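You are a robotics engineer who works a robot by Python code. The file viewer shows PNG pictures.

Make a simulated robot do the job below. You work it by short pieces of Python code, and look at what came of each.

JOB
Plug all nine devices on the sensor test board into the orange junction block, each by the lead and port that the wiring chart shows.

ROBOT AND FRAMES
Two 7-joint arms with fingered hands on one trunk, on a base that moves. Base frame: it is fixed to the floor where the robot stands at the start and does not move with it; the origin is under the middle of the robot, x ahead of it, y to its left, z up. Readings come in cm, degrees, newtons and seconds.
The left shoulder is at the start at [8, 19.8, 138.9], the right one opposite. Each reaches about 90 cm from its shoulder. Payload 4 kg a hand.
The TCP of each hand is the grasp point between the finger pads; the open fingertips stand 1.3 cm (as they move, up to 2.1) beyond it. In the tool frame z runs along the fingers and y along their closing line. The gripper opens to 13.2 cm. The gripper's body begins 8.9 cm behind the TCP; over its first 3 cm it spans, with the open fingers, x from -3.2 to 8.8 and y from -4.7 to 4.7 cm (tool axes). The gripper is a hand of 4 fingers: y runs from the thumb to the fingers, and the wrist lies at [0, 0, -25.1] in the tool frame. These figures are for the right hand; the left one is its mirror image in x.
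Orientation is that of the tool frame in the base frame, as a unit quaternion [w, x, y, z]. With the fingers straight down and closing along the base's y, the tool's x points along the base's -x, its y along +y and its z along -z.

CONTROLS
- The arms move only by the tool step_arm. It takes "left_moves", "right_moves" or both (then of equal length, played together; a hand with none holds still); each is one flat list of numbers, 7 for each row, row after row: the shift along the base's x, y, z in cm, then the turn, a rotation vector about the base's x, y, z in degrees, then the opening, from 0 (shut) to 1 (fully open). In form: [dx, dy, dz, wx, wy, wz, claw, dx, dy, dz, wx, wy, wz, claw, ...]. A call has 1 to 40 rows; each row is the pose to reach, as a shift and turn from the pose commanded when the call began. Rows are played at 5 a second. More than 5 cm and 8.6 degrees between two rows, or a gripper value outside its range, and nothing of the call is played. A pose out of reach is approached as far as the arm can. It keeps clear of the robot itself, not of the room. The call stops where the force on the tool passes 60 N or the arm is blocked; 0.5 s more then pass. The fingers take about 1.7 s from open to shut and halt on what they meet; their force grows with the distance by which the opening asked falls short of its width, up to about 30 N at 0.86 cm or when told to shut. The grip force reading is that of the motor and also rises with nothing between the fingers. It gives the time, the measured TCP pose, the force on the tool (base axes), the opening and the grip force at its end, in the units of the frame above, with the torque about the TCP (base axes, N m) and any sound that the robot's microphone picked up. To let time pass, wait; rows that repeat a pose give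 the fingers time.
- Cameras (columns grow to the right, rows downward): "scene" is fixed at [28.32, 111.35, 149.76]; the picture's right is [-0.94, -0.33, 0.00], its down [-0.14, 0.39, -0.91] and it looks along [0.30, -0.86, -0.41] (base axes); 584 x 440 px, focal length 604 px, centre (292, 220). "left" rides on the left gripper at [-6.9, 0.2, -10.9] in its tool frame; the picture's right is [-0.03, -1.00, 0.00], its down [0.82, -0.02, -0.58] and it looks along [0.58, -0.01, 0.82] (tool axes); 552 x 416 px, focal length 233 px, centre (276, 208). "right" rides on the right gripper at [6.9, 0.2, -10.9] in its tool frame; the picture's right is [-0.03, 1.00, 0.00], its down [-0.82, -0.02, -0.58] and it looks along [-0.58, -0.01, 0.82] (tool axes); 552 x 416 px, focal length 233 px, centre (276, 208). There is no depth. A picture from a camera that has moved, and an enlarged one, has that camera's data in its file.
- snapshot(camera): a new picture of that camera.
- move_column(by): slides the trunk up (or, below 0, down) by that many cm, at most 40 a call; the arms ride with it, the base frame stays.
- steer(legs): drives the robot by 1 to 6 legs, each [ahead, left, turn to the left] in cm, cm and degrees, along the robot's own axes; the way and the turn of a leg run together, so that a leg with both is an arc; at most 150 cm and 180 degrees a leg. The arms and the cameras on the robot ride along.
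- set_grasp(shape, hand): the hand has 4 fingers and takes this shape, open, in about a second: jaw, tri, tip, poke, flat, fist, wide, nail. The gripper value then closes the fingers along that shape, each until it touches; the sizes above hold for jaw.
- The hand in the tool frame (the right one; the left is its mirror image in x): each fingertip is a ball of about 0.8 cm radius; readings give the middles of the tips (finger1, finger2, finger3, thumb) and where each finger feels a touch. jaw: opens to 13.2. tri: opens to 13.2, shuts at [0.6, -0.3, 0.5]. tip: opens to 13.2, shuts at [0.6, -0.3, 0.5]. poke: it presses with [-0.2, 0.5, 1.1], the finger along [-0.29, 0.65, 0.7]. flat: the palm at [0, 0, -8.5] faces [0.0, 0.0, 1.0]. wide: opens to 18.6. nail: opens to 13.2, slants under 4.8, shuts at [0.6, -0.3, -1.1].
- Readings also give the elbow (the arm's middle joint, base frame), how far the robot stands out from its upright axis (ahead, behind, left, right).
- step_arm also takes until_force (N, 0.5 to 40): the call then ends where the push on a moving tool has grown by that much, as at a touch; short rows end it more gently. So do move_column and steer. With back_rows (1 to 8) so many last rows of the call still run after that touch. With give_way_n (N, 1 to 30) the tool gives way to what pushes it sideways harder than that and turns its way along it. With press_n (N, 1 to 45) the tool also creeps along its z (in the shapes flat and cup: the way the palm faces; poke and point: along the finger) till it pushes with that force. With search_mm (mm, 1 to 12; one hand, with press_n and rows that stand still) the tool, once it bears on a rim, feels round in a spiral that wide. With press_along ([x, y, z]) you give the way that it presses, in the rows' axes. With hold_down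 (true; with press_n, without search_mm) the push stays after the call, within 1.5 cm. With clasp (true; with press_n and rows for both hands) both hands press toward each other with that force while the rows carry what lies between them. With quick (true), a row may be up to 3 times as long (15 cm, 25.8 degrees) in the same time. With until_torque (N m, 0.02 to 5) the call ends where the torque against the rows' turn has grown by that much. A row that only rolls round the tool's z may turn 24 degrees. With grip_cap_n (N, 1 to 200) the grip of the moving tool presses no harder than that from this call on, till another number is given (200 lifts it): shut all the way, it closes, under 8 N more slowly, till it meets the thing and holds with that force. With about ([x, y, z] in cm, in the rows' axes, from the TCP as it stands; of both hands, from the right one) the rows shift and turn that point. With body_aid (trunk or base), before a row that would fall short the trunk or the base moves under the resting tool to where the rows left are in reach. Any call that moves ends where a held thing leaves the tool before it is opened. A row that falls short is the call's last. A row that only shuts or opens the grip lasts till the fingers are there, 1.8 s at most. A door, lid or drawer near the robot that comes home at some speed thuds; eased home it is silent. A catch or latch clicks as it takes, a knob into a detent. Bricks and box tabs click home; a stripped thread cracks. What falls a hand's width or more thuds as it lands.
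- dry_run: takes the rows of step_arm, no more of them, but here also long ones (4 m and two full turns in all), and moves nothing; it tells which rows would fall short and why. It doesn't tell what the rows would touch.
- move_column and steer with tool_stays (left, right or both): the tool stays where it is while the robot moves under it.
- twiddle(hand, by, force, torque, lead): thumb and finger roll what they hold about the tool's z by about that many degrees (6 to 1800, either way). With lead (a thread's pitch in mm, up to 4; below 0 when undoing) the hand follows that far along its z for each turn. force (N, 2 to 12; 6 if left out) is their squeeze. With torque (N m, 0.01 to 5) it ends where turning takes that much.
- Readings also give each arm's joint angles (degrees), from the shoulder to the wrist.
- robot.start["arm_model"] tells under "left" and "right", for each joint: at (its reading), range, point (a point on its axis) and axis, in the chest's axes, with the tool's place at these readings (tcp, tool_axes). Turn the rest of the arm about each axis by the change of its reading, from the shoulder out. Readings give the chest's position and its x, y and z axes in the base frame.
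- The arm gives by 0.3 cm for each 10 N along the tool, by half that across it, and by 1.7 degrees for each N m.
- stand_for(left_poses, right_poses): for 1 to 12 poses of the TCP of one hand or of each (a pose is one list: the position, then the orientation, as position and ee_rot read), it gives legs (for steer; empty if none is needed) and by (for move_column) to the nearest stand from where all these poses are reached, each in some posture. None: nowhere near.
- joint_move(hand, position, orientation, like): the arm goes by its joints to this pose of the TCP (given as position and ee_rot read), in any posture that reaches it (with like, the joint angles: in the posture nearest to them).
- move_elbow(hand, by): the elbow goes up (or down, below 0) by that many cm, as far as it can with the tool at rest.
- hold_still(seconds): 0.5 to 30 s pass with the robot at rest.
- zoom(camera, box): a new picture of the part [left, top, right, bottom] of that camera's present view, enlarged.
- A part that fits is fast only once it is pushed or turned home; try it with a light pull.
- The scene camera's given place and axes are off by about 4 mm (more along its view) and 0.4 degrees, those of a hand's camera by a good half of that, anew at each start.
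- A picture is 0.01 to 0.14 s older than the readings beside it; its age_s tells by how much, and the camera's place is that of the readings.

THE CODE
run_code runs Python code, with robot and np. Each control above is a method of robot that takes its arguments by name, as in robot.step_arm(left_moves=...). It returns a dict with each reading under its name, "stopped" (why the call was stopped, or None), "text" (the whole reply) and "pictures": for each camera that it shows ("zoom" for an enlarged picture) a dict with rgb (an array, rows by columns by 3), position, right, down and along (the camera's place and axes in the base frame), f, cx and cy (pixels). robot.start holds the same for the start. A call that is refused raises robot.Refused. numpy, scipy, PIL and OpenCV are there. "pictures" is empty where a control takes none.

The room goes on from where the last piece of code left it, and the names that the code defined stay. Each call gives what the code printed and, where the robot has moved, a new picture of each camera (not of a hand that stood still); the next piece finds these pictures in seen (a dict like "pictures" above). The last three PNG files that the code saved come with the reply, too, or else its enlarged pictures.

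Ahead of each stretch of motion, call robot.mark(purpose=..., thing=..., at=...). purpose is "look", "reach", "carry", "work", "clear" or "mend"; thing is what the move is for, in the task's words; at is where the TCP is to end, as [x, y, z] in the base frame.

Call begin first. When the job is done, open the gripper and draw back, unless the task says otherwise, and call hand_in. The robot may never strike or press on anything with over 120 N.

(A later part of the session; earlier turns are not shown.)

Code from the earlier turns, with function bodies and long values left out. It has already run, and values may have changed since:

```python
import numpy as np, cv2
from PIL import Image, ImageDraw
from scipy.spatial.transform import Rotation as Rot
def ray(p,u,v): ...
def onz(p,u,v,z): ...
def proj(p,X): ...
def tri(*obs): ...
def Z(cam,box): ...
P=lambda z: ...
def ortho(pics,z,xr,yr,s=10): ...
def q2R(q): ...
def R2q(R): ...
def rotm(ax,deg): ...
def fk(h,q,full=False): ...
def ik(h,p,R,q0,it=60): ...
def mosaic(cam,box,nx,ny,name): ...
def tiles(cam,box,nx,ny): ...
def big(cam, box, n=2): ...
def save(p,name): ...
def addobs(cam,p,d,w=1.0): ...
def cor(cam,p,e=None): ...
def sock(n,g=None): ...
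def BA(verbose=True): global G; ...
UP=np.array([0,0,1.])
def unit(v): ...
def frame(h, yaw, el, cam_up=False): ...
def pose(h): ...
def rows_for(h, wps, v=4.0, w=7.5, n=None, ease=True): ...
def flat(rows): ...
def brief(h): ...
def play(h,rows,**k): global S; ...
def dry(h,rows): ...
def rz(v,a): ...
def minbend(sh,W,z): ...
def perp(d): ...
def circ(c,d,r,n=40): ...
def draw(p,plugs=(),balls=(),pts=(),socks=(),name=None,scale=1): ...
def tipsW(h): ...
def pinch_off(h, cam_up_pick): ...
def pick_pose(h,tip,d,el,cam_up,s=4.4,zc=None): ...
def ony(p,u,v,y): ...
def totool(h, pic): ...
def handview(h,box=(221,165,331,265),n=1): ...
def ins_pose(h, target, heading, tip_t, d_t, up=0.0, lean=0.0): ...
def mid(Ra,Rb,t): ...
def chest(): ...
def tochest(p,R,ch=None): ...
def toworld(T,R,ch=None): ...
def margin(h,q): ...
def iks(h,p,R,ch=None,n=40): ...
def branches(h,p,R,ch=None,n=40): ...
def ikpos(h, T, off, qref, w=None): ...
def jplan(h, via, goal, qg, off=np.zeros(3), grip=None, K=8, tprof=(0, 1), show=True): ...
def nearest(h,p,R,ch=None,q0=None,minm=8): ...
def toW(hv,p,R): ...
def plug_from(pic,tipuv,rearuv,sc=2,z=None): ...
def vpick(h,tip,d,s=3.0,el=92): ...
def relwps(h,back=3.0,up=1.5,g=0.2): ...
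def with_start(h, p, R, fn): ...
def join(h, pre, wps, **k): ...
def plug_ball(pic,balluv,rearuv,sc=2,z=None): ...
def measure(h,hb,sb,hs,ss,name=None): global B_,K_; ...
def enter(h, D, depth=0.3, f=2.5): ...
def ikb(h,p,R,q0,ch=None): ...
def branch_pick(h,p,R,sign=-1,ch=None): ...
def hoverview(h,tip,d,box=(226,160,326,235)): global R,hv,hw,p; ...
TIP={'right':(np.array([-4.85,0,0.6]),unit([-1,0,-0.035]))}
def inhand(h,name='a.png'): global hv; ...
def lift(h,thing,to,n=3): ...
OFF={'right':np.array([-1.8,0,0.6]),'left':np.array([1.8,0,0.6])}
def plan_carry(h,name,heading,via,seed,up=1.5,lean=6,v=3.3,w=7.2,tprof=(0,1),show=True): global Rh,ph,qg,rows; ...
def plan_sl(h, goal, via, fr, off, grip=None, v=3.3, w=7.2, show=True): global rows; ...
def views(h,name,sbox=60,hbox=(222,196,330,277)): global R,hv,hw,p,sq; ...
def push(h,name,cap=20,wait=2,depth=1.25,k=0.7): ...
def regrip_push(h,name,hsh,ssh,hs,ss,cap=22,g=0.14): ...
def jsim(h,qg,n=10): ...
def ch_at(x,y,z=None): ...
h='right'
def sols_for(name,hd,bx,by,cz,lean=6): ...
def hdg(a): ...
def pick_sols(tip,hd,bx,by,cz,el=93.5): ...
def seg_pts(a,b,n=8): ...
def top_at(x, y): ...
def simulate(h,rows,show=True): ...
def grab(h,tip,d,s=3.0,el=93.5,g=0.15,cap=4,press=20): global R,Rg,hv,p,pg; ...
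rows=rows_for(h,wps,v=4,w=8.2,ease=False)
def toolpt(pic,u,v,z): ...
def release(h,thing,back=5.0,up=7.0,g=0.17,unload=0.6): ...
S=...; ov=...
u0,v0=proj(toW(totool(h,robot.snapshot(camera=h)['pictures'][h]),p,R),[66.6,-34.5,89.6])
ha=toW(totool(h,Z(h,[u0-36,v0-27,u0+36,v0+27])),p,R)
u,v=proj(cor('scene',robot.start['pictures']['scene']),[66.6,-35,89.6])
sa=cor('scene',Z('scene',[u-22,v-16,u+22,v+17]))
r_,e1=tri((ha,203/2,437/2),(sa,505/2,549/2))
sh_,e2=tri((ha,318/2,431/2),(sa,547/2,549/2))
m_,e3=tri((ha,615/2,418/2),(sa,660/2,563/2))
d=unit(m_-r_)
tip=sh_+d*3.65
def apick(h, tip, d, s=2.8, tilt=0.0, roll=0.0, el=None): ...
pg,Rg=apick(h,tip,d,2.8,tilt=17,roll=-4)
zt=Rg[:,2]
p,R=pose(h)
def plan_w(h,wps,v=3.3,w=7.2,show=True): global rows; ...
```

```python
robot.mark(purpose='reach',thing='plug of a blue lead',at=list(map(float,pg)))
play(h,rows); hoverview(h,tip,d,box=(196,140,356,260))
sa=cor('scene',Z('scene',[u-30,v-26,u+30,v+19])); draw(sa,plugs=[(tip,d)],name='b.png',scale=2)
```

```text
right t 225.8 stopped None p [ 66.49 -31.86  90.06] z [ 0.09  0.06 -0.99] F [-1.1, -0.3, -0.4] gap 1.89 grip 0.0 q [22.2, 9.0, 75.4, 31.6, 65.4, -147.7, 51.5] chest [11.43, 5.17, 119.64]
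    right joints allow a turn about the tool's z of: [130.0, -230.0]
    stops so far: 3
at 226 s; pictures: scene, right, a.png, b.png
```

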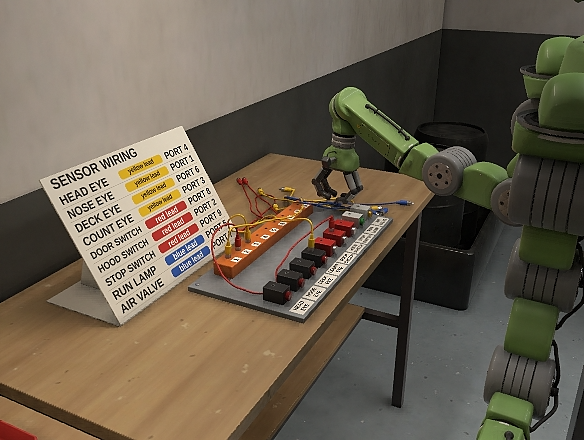

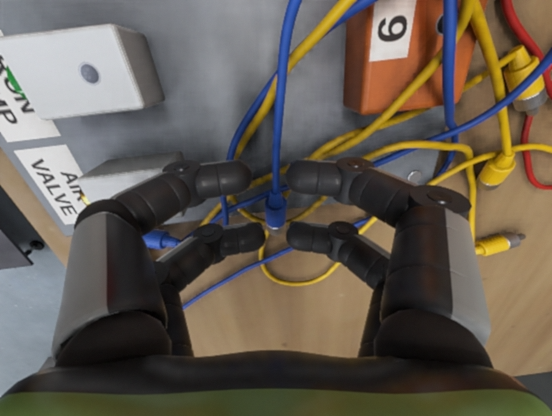

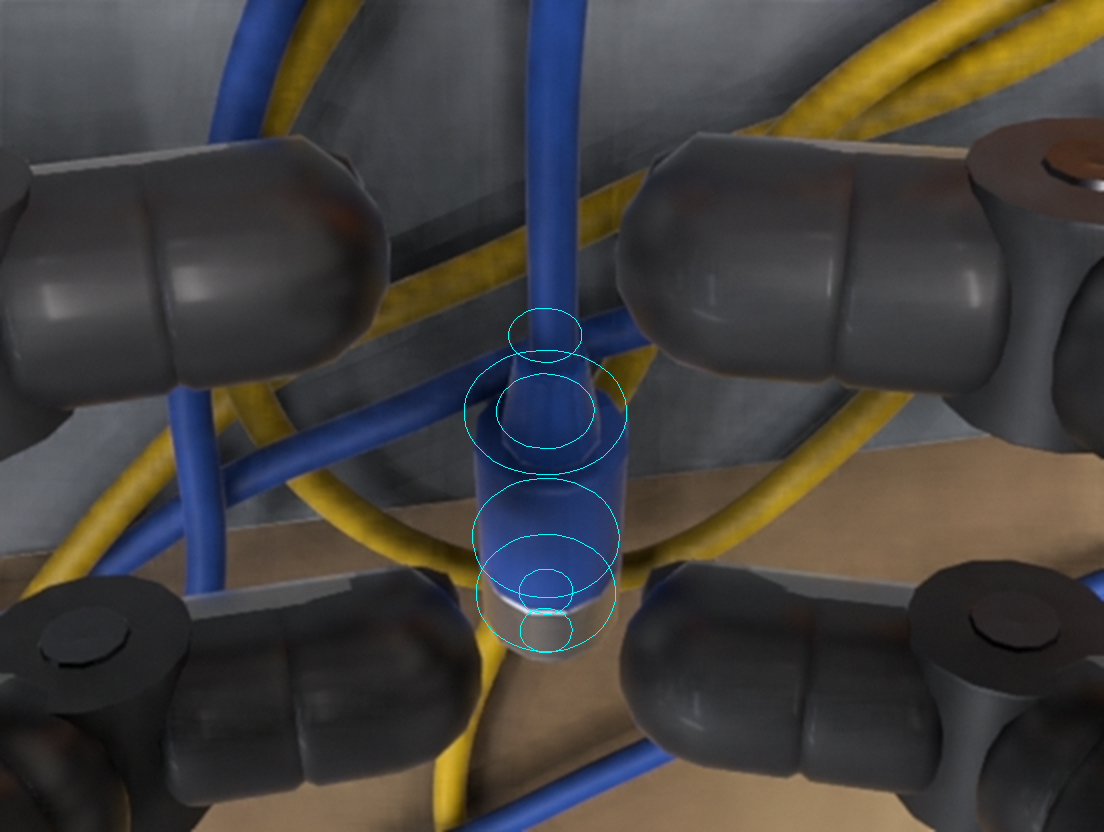

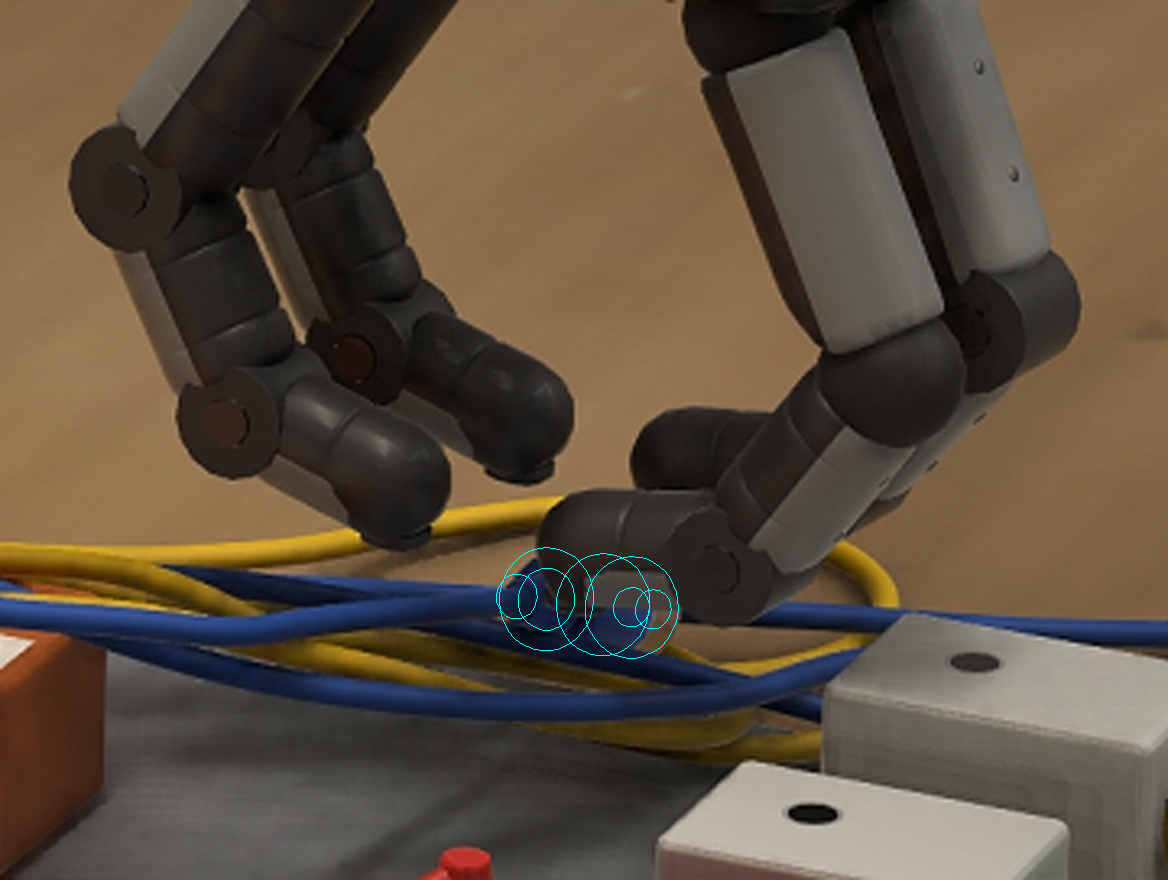

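```python
tip=tip+d*0.08; pg,Rg=apick(h,tip,d,2.7,tilt=17,roll=-4); p,R=pose(h); m=pg-p
rv=np.degrees(Rot.from_matrix(Rg@R.T).as_rotvec())
play(h,[[*(m*a),*rv,.19] for a in (0.05,0.3,0.6,0.85,1)],until_force=4); print(S[h+'_fingertips'],R.T@(pose(h)[0]-pg))
if not S['stopped']:
    play(h,[[0,0,0,0,0,0,0]]*6,grip_cap_n=8); print(S[h+'_fingertips'])
p,R=pose(h); TIP[h]=(R.T@(tip-p),R.T@d); hv=totool(h,Z(h,[196,140,356,260])); draw(hv,plugs=[TIP[h]],name='a.png',scale=2)
```

```text
right t 227.7 stopped stopped in row 5 (right hand): the force on the tool changed by as much as was asked; the commanded pose now lies on the row's line, as far along as the tool got p [ 66.77 -31.68  88.21] z [ 0.08  0.07 -0.99] F [1.1, -0.8, 1.0] gap 2.48 grip 0.1 q [22.1, 8.9, 72.2, 33.2, 63.3, -144.7, 49.3] chest [11.42, 5.18, 119.64]
    right_touch: [-, -, -, [1.68, -5.35, -2.22]]
    right joints allow a turn about the tool's z of: [130.0, -230.0]
    stops so far: 3
    stopped in row 5 (right hand): the force on the tool changed by as much as was asked; the commanded pose now lies on the row's line, as far along as the tool got
[[1.76, 2.04, -1.06], [-1.85, 1.98, -1.05], [-1.81, -2.07, -1.14], [1.72, -2.08, -1.07]] [ 0.11  0.15 -0.34]
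at 228 s; pictures: scene, right, a.png
```

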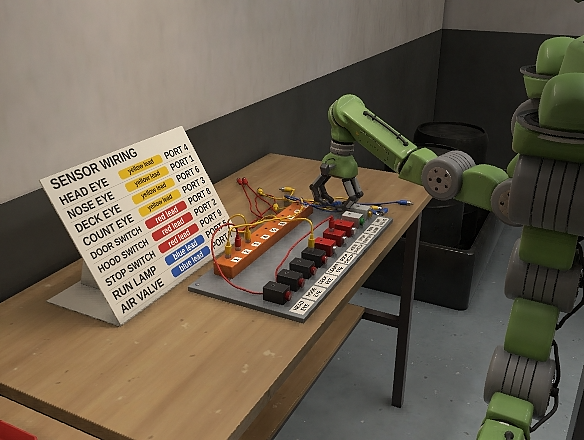

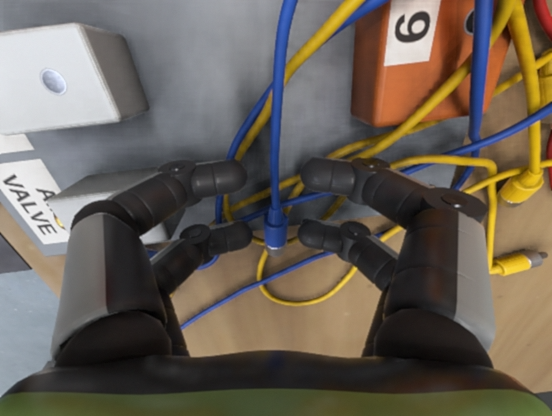

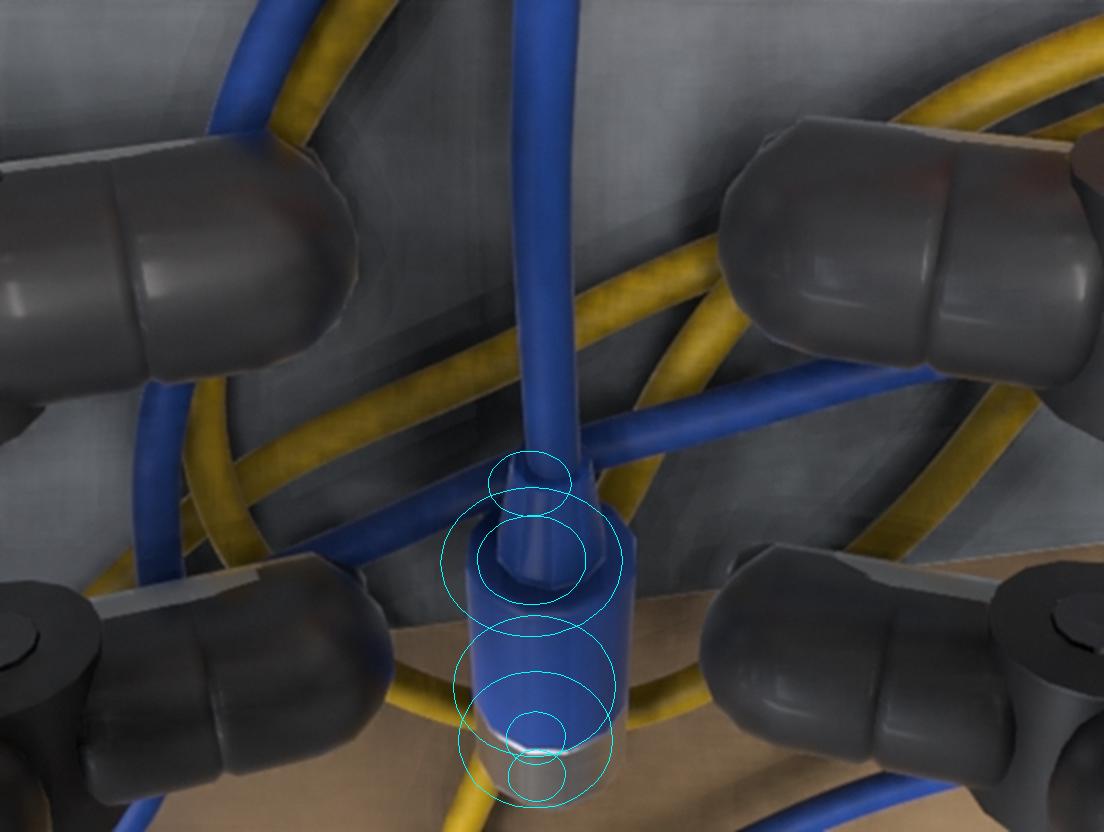

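```python
c_=p+R@(OFF[h]+[-0.35,0.05,0.92]); Rg=rotm(R[:,0],8)@R; print(Rg[:,2],c_); pg=c_-Rg@OFF[h]; m=pg-p
rv=np.degrees(Rot.from_matrix(Rg@R.T).as_rotvec())
play(h,[[*(m*a),*(rv*b),.15] for a,b in ((0.1,.5),(0.4,1),(0.7,1),(1,1))],until_force=5); print(S[h+'_fingertips'],R.T@(pose(h)[0]-pg))
play(h,[[0,0,0,0,0,0,0]]*6,grip_cap_n=8); print(S[h+'_fingertips'])
p,R=pose(h); hv=totool(h,Z(h,[196,140,356,260])); draw(hv,name='a.png',scale=2)
```

```text
[-0.05  0.1  -0.99] [ 66.37 -33.8   88.21]
right t 230.2 stopped stopped in row 3 (right hand): the held thing left the tool; the commanded pose is now the measured one p [ 66.7  -31.68  88.06] z [-0.02  0.09 -1.  ] F [-1.5, -0.6, -0.1] gap 1.9 grip 0.0 q [21.7, 16.4, 70.1, 23.6, 65.1, -148.5, 51.5] chest [11.42, 5.27, 119.56]
    right joints allow a turn about the tool's z of: [130.0, -230.0]
    stops so far: 3
    stopped in row 3 (right hand): the held thing left the tool; the commanded pose is now the measured one
[[1.8, 2.2, -0.88], [-1.77, 1.78, -1.09], [-1.71, -1.86, -0.96], [1.71, -1.8, -1.11]] [ 0.32  0.02 -0.77]
right t 232.0 stopped None p [ 66.82 -31.74  88.05] z [-0.02  0.09 -1.  ] F [0.1, 0.0, 0.9] gap 0.27 grip 8.2 q [21.7, 16.5, 70.0, 23.5, 65.1, -148.4, 51.5] chest [11.4, 5.11, 119.58]
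    right_touch: [-, [-1.92, 0.71, -0.93], [-1.84, -0.69, -0.89], -]
    right joints allow a turn about the tool's z of: [130.0, -230.0]
    stops so far: 3
[[1.73, 0.7, -0.98], [-1.81, 1.2, -1.13], [-1.82, -1.23, -1.12], [1.78, -0.82, -1.0]]
at 232 s; pictures: scene, right, a.png
```

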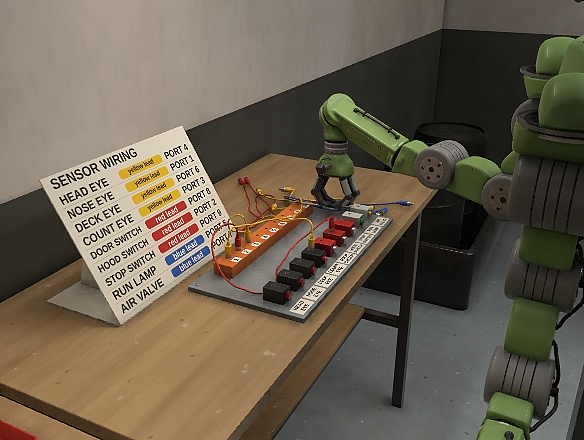

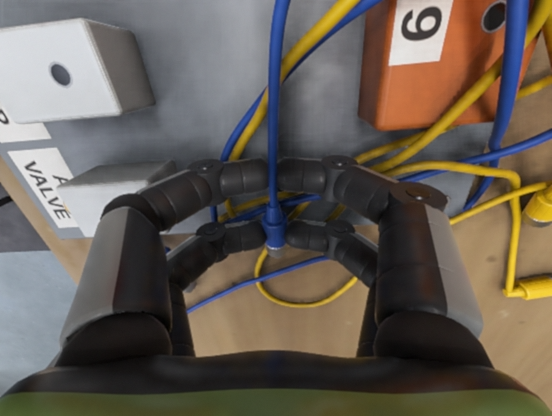

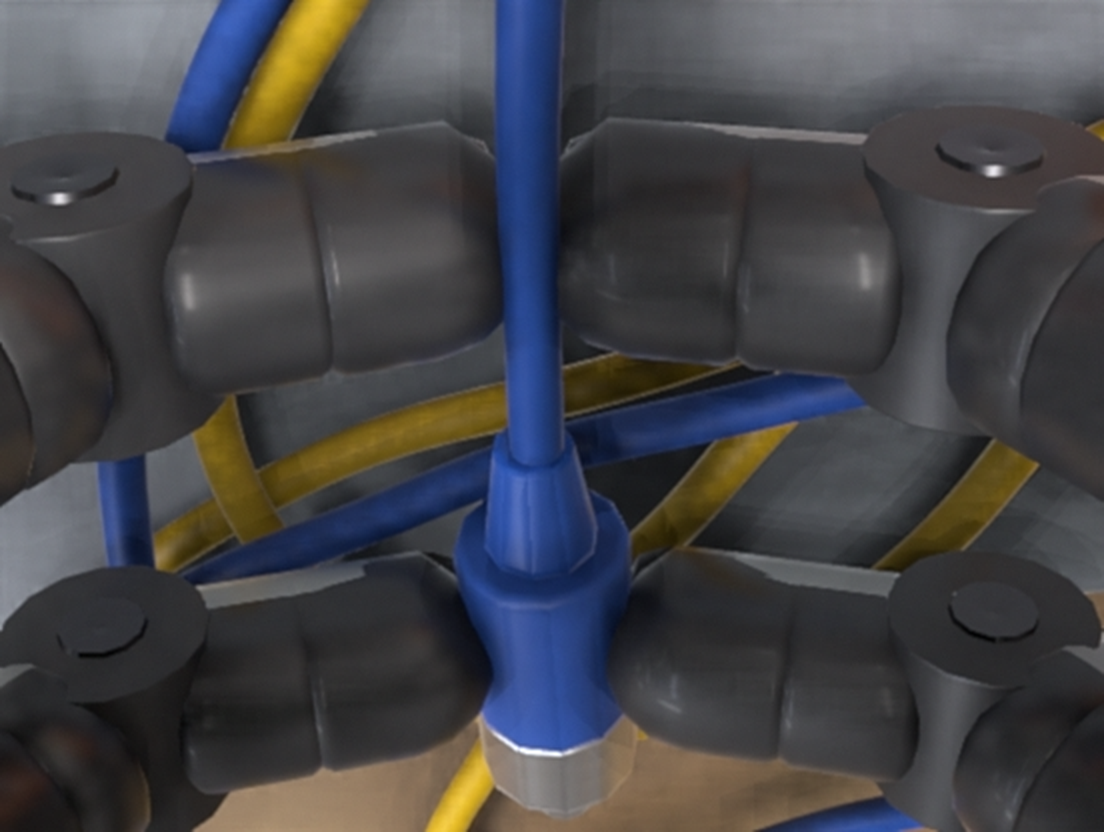

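```python
robot.mark(purpose='work',thing='draw the other leads off the yellow lead',at=[68.,-66.,97.])
R1_=rotm(np.array([1.,0,0]),-22)@rotm(UP,8)@R; print(R1_[:,2],R1_[:,0])
ok=plan_w(h,[(p+[0,-0.5,2.0],mid(R,R1_,0.15),0),(p+[1,-10,5],R1_,0)],v=2.2,w=6)
if ok:
    play(h,rows)
    if not S['stopped']:
        S=robot.steer(legs=[[1,-20,0]]); brief(h)
    hv=totool(h,Z(h,[196,140,356,260])); draw(hv,name='b.png',scale=1)
    sc=cor('scene',big('scene',(255,135,425,250),2)); save(sc,'a.png')
```

```text
[-0.03 -0.3  -0.95] [ 0.06  0.95 -0.3 ]
3 [ 66.9 -33.7  91.4] wrist [ 68. -32. 116.] elb [ 40. -22. 107.] [  20   19   70   25   60 -153   51] 
6 [ 67.7 -40.4  93. ] wrist [ 69. -34. 117.] elb [ 42. -23. 106.] [  21   26   57   36   45 -150   38] 
7 [ 67.8 -41.7  93. ] wrist [ 69. -34. 117.] elb [ 42. -24. 106.] [  21   27   53   38   42 -148   34] 
7 rows every row is in reach
right t 234.1 stopped None p [ 67.94 -41.66  93.14] z [-0.04 -0.29 -0.96] F [0.9, 0.0, 0.1] gap 0.3 grip 7.9 q [21.5, 25.0, 60.6, 30.1, 38.2, -142.6, 30.7] chest [11.61, 5.1, 120.1]
    right_touch: [-, [-1.83, 0.59, -0.86], [-1.84, -0.66, -0.97], -]
    right joints allow a turn about the tool's z of: [150.0, -210.0]
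    stops so far: 3
right t 236.2 stopped None p [ 68.79 -62.47  92.96] z [-0.04 -0.29 -0.96] F [0.2, 1.1, -0.5] gap 0.34 grip 8.0 q [21.5, 24.9, 60.5, 30.3, 38.1, -142.5, 30.6] chest [12.45, -15.49, 120.09]
    right_touch: [-, [-1.87, 0.53, -0.92], [-1.8, -0.72, -0.88], -]
    stops so far: 3
at 237 s; pictures: scene, right, left, b.png, a.png
```

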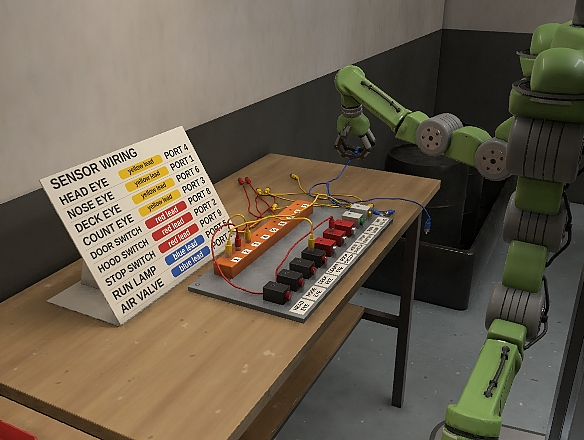

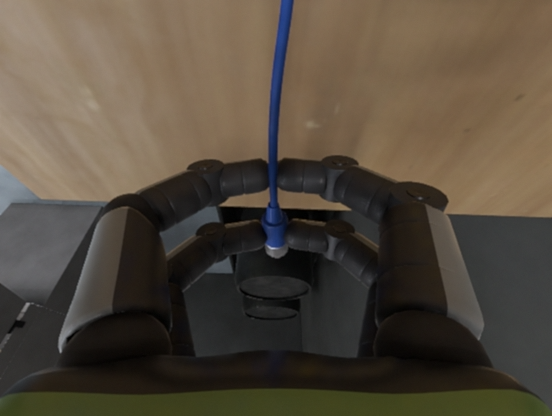

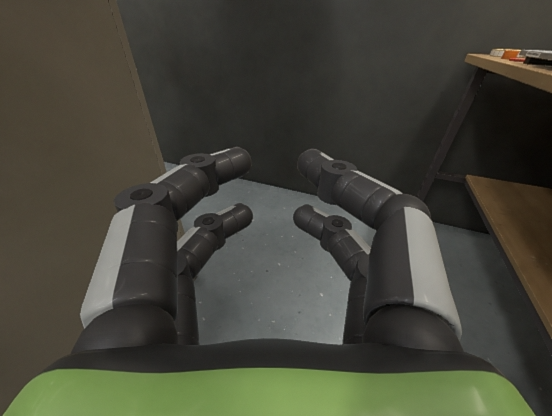

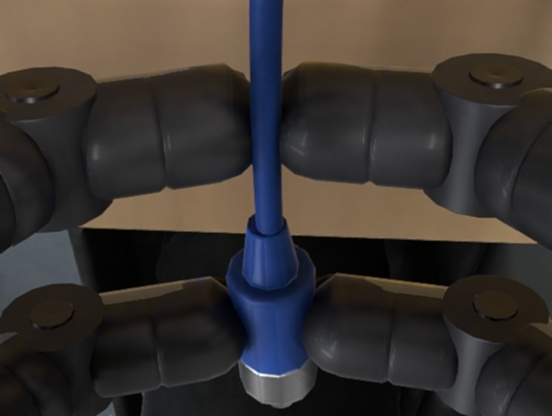

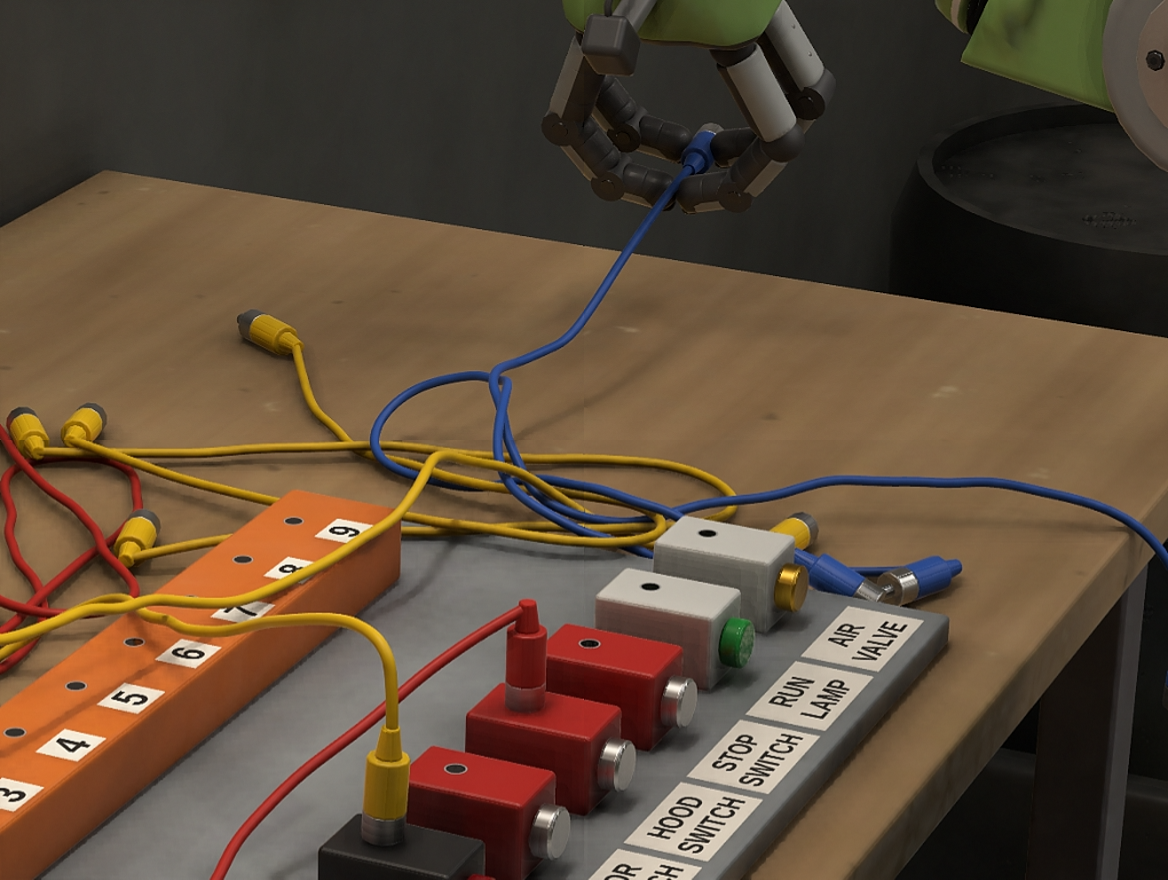

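```python
sc=cor('scene',big('scene',(290,172,380,225),3)); Image.fromarray(sc['rgb'][150:1150]).save('a.png')
```

```text
at 240 s; pictures: a.png
```

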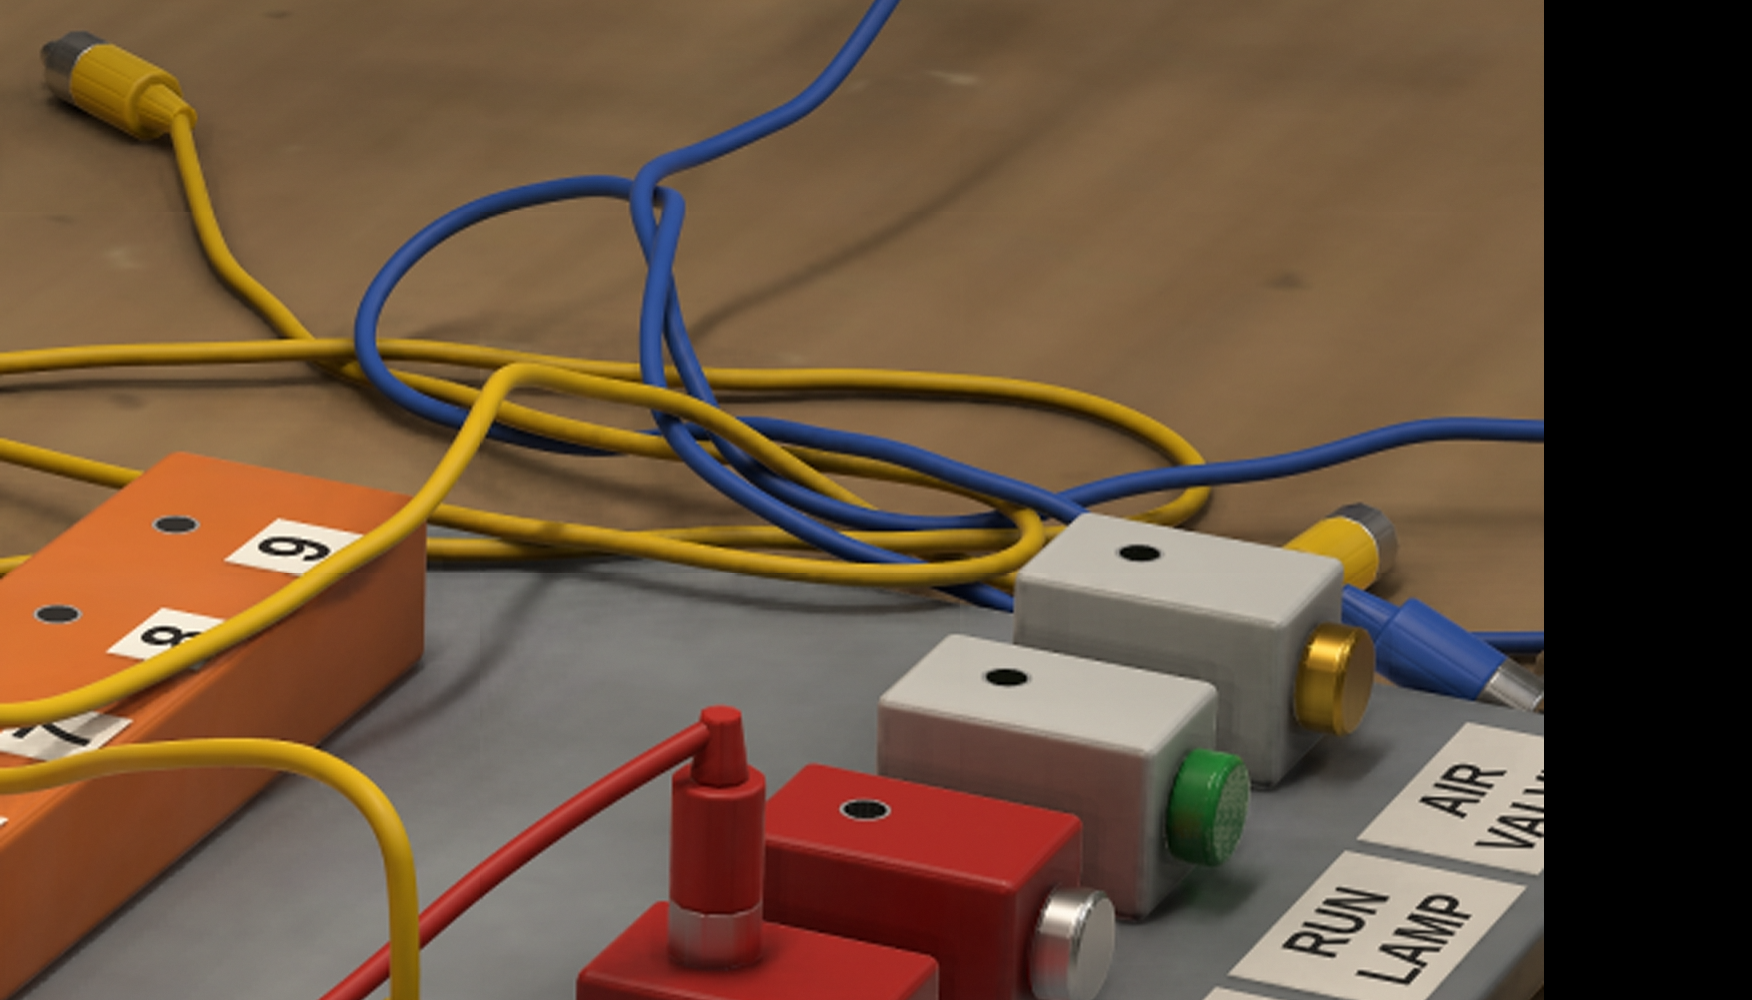

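```python
p,R=pose(h); R1_=rotm(np.array([1.,0,0]),-14)@R
ok=plan_w(h,[(np.array([69,-81,97.]),R1_,0)],v=2.0,w=6)
if ok:
    play(h,rows); sc=cor('scene',big('scene',(275,135,435,240),2)); save(sc,'a.png')
```

```text
3 [ 68.8 -66.8  93.9] wrist [ 70. -58. 117.] elb [ 43. -46. 107.] [  25   31   53   32   32 -138   24] 
6 [ 68.9 -72.7  95.2] wrist [ 70. -62. 118.] elb [ 44. -48. 108.] [  28   38   44   33   24 -131   15] 
9 [ 69.  -78.6  96.5] wrist [ 70. -66. 118.] elb [ 45. -51. 110.] [  32   47   35   32   16 -121    6] 
11 [ 69. -81.  97.] wrist [ 70. -68. 119.] elb [ 45. -52. 110.] [  33   51   31   31   12 -117    3] 
11 rows every row is in reach
right t 242.9 stopped None p [ 69.   -80.86  97.13] z [-0.03 -0.52 -0.86] F [-0.7, 0.4, -2.0] gap 0.34 grip 8.3 q [33.1, 48.6, 34.0, 29.8, 12.3, -116.8, 3.1] chest [12.51, -15.51, 120.04]
    right_touch: [-, [-1.86, 0.51, -0.91], [-1.71, -0.73, -0.83], -]
    right joints allow a turn about the tool's z of: [170.0, -170.0]
    stops so far: 3
at 243 s; pictures: scene, right, a.png
```

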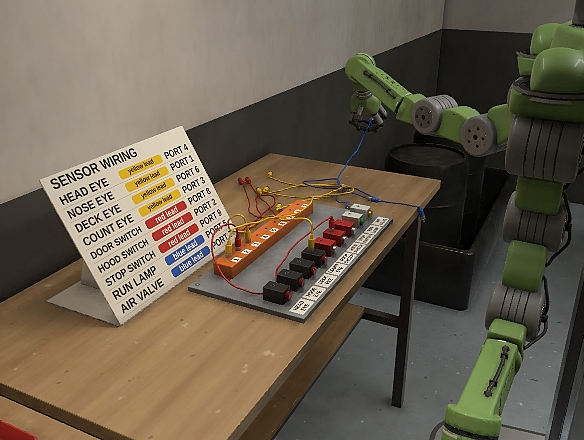

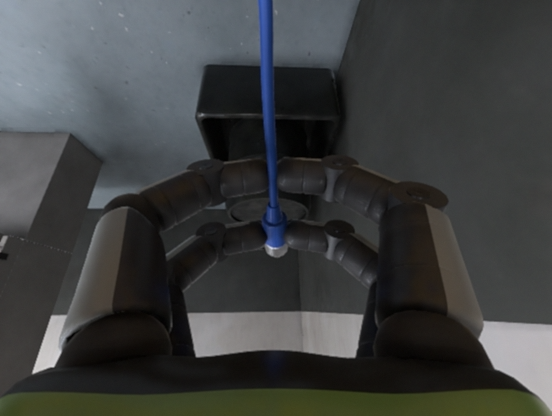

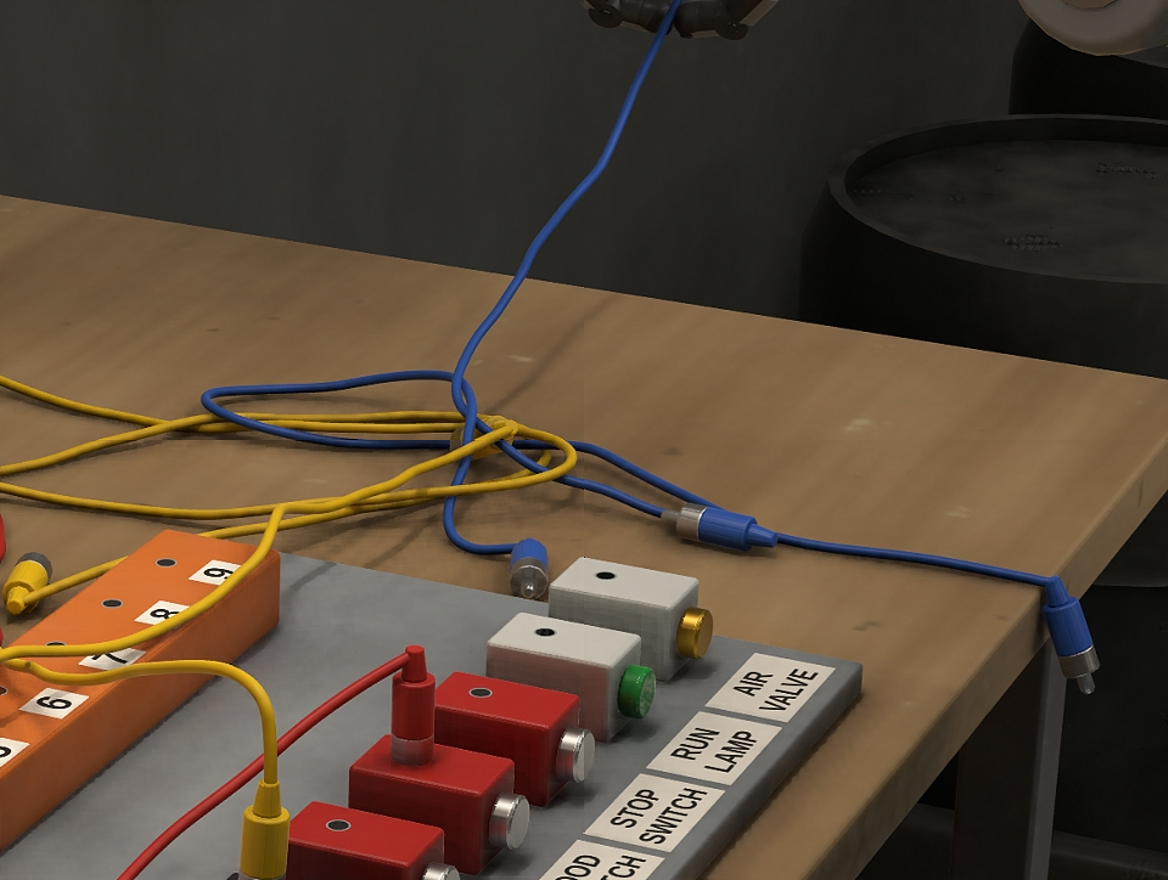

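```python
sc=cor('scene',big('scene',(298,172,368,215),2)); save(sc,'a.png')
```

```text
at 244 s; pictures: a.png
```

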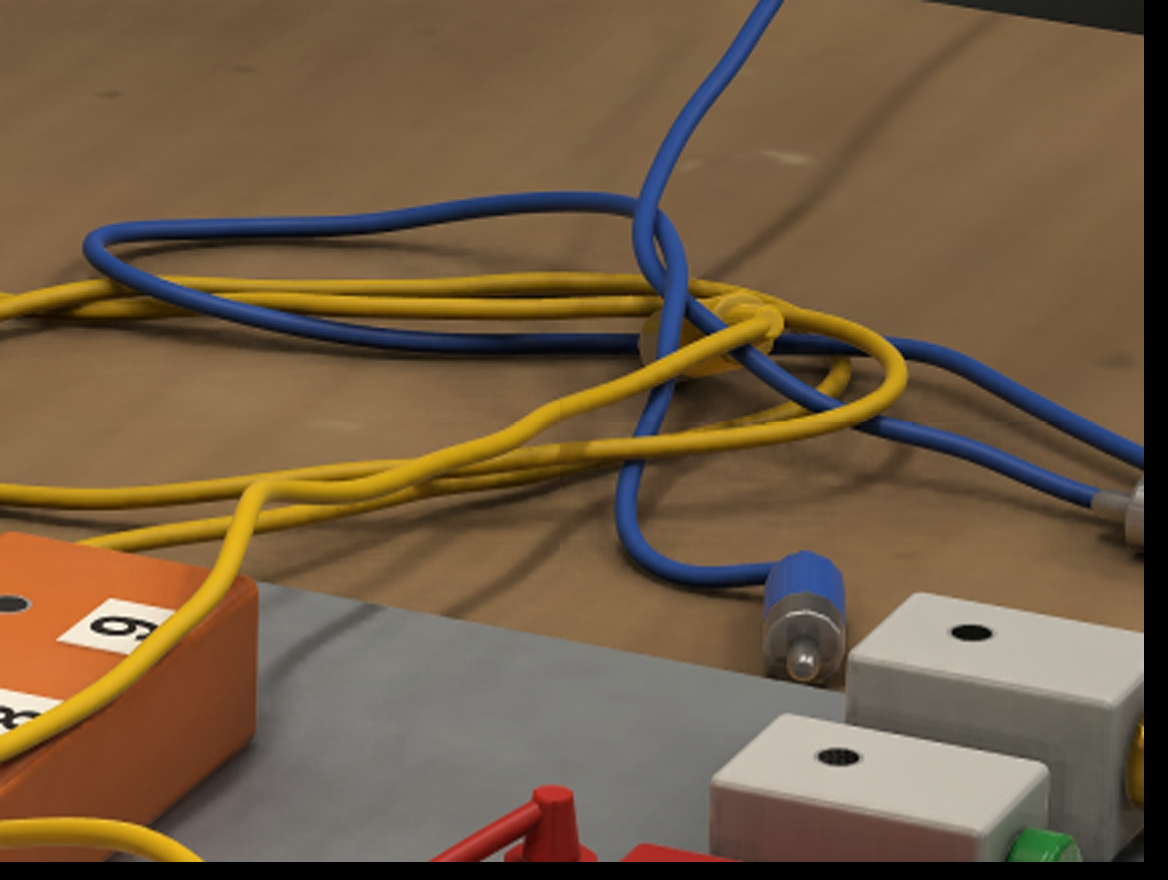

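```python
robot.mark(purpose='work',thing='draw the blue lead out of the bunch',at=[69.,-81.,114.])
S=robot.move_column(by=17); brief(h)
sc=cor('scene',big('scene',(275,115,435,235),2)); save(sc,'a.png')
```

```text
right t 246.8 stopped None p [ 69.12 -80.82 114.05] z [-0.03 -0.52 -0.86] F [0.3, -0.6, -0.5] gap 0.34 grip 7.9 q [33.0, 49.0, 32.7, 31.3, 12.6, -117.6, 3.3] chest [12.57, -15.45, 137.02]
    right_touch: [-, [-1.84, 0.55, -0.94], [-1.83, -0.7, -0.98], -]
    stops so far: 3
at 247 s; pictures: scene, right, left, a.png
```

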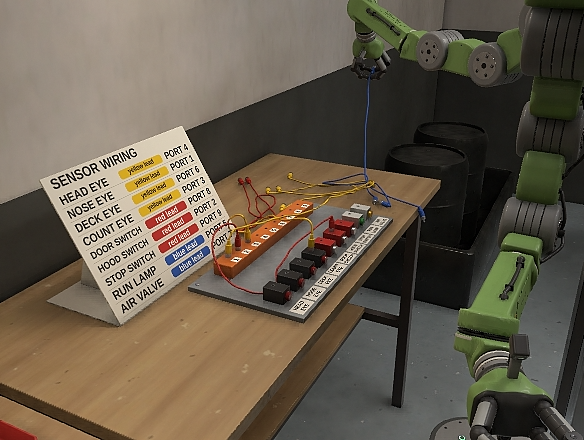

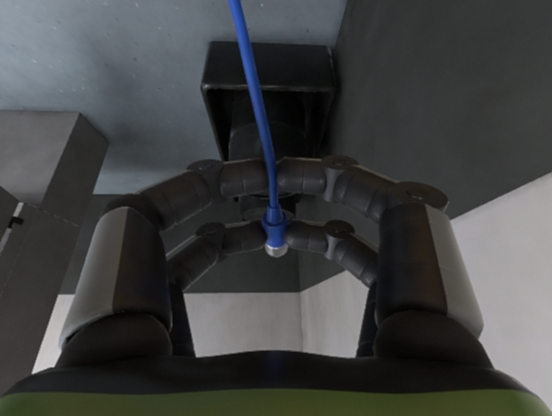

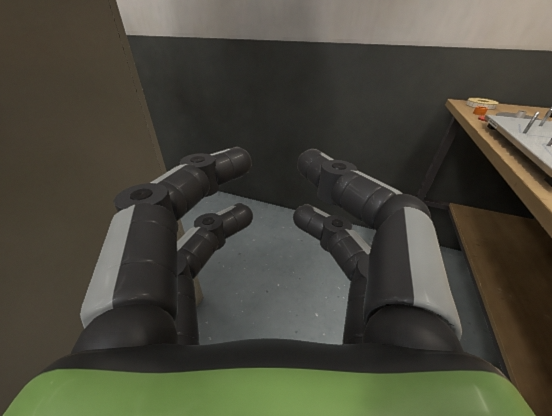

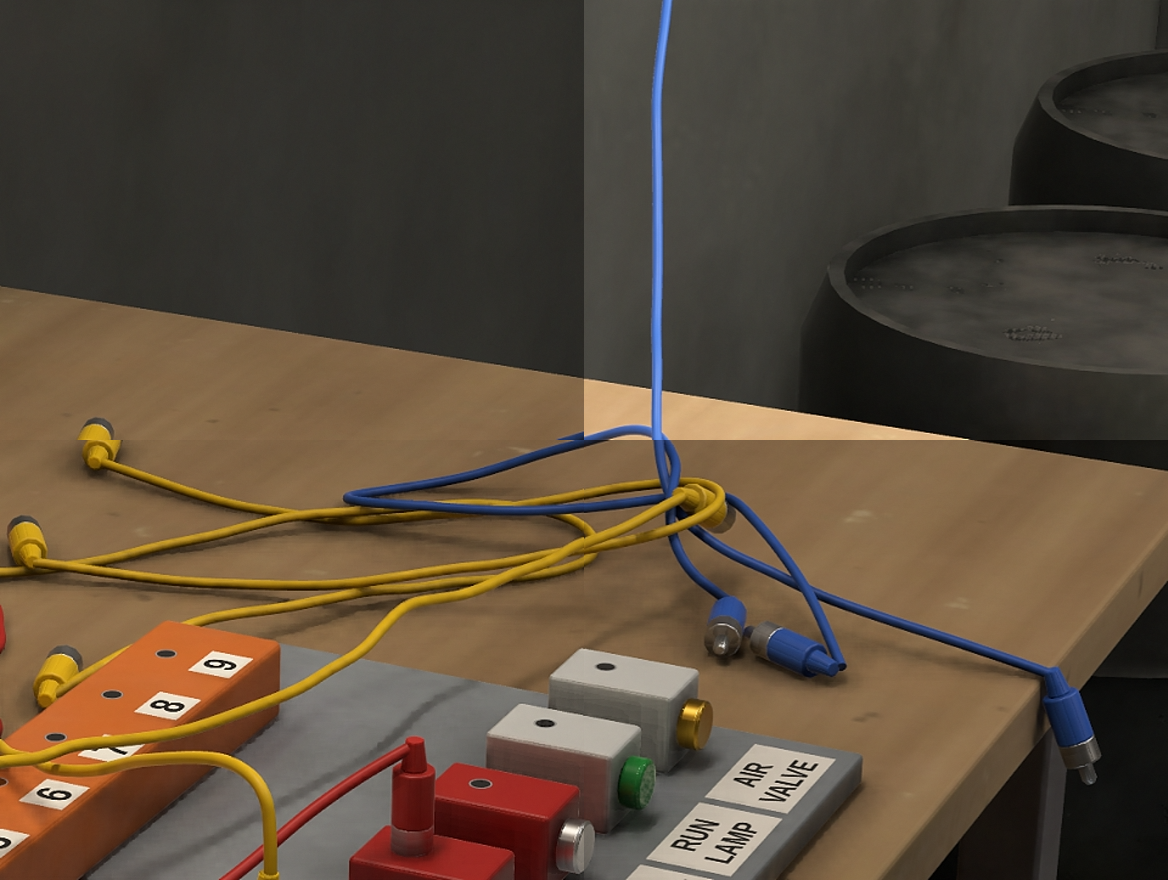

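```python
p,R=pose(h); R1_=rotm(np.array([1.,0,0]),-16)@R
ok=plan_w(h,[(np.array([71,-80,129.]),R1_,0)],v=1.5,w=6,show=False)
if ok:
    play(h,rows); sc=cor('scene',big('scene',(275,105,435,225),2)); save(sc,'a.png')
```

```text
12 rows every row is in reach
right t 251.9 stopped None p [ 70.77 -80.07 128.96] z [-0.03 -0.73 -0.68] F [0.1, -0.4, -0.4] gap 0.34 grip 8.1 q [27.0, 56.0, 36.3, 32.4, -0.5, -121.1, 1.8] chest [12.57, -15.44, 137.02]
    right_touch: [-, [-1.98, 0.64, -0.9], [-1.77, -0.69, -0.91], -]
    right joints allow a turn about the tool's z of: [170.0, -170.0]
    stops so far: 3
at 252 s; pictures: scene, right, a.png
```

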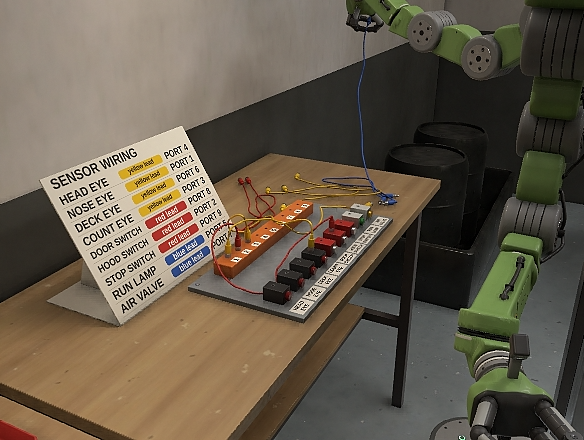

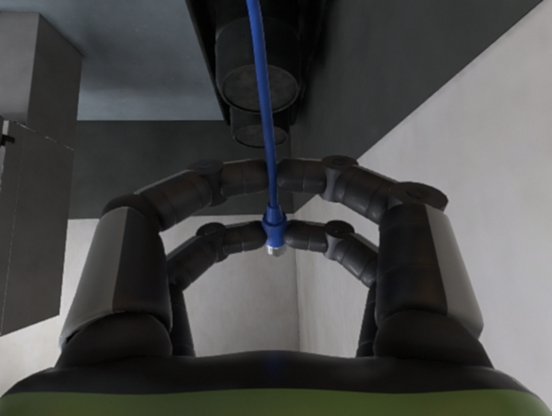

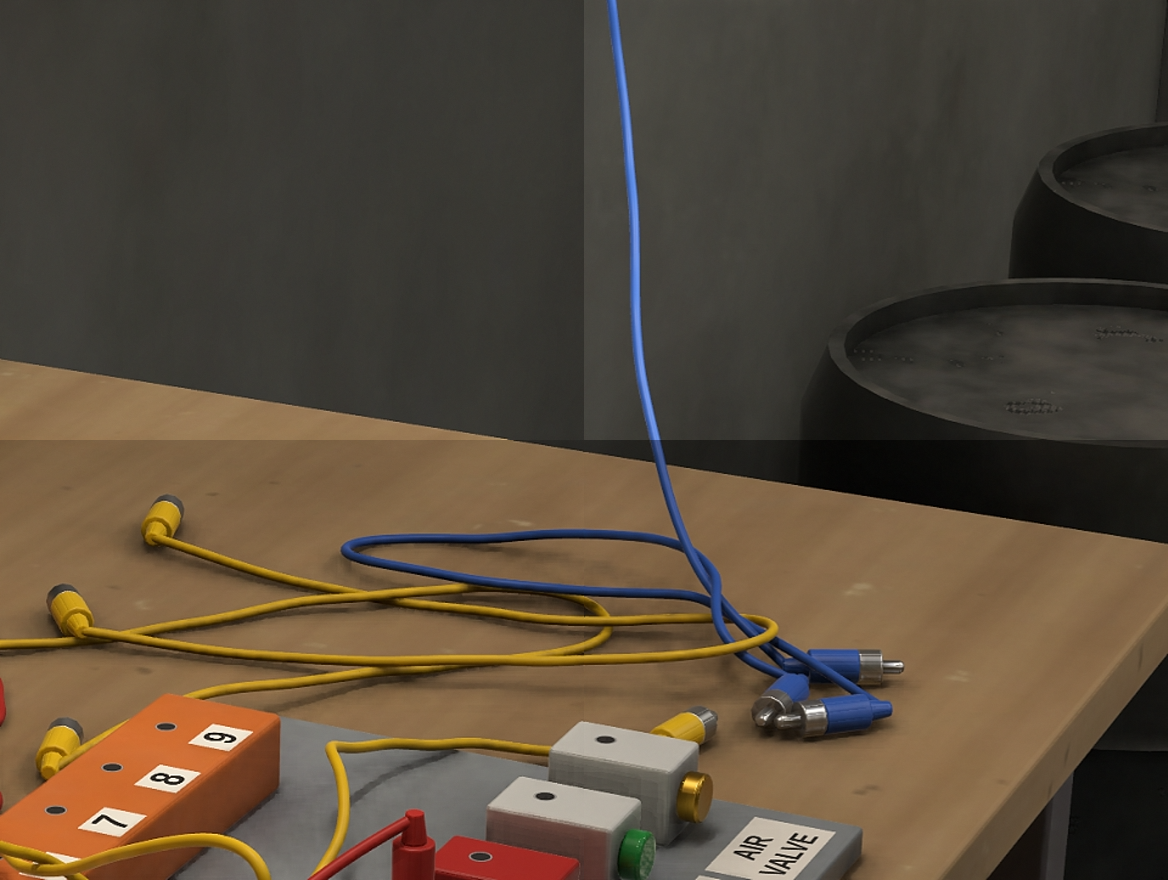

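```python
p,R=pose(h); R1_=frame(h,-75,8,False); print(R1_[:,0],np.degrees(Rot.from_matrix(R1_@R.T).magnitude()))
ok=plan_w(h,[(np.array([69,-72,143.]),mid(R,R1_,.6),0),(np.array([68,-65,156.]),R1_,0)],v=2.2,w=6)
if ok:
    play(h,rows); sc=cor('scene',big('scene',(275,105,435,225),2)); save(sc,'a.png')
```

```text
[-0.04  0.13 -0.99] 39.30273946724643
3 [ 70.2 -77.7 133. ] wrist [ 70. -58. 148.] elb [ 47. -47. 130.] [  24   49   43   40   -5 -122   -3] 
6 [ 69.5 -74.5 138.6] wrist [ 67. -52. 151.] elb [ 47. -45. 129.] [  20   44   49   48  -12 -121  -11] 
9 [ 68.9 -71.3 144.2] wrist [ 65. -48. 153.] elb [ 47. -43. 129.] [  16   41   53   54  -19 -117  -20] 
12 [ 68.4 -68.2 149.9] wrist [ 63. -44. 156.] elb [ 47. -41. 130.] [  12   42   55   57  -25 -114  -28] 
15 [ 68.  -65.4 155.2] wrist [ 62. -41. 159.] elb [ 47. -39. 132.] [   8   45   57   57  -30 -110  -35] 
16 [ 68. -65. 156.] wrist [ 62. -41. 159.] elb [ 48. -39. 132.] [   8   45   57   57  -31 -109  -36] 
16 rows every row is in reach
right t 255.6 stopped None p [ 68.06 -64.97 156.19] z [ 0.25 -0.96 -0.14] F [0.0, -0.5, -1.7] gap 0.34 grip 8.0 q [7.5, 46.5, 55.8, 57.6, -30.9, -109.6, -36.2] chest [12.41, -15.38, 136.88]
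    right_touch: [-, [-1.94, 0.59, -0.94], [-1.91, -0.7, -0.92], -]
    right joints allow a turn about the tool's z of: [210.0, -140.0]
    stops so far: 3
at 256 s; pictures: scene, right, a.png
```

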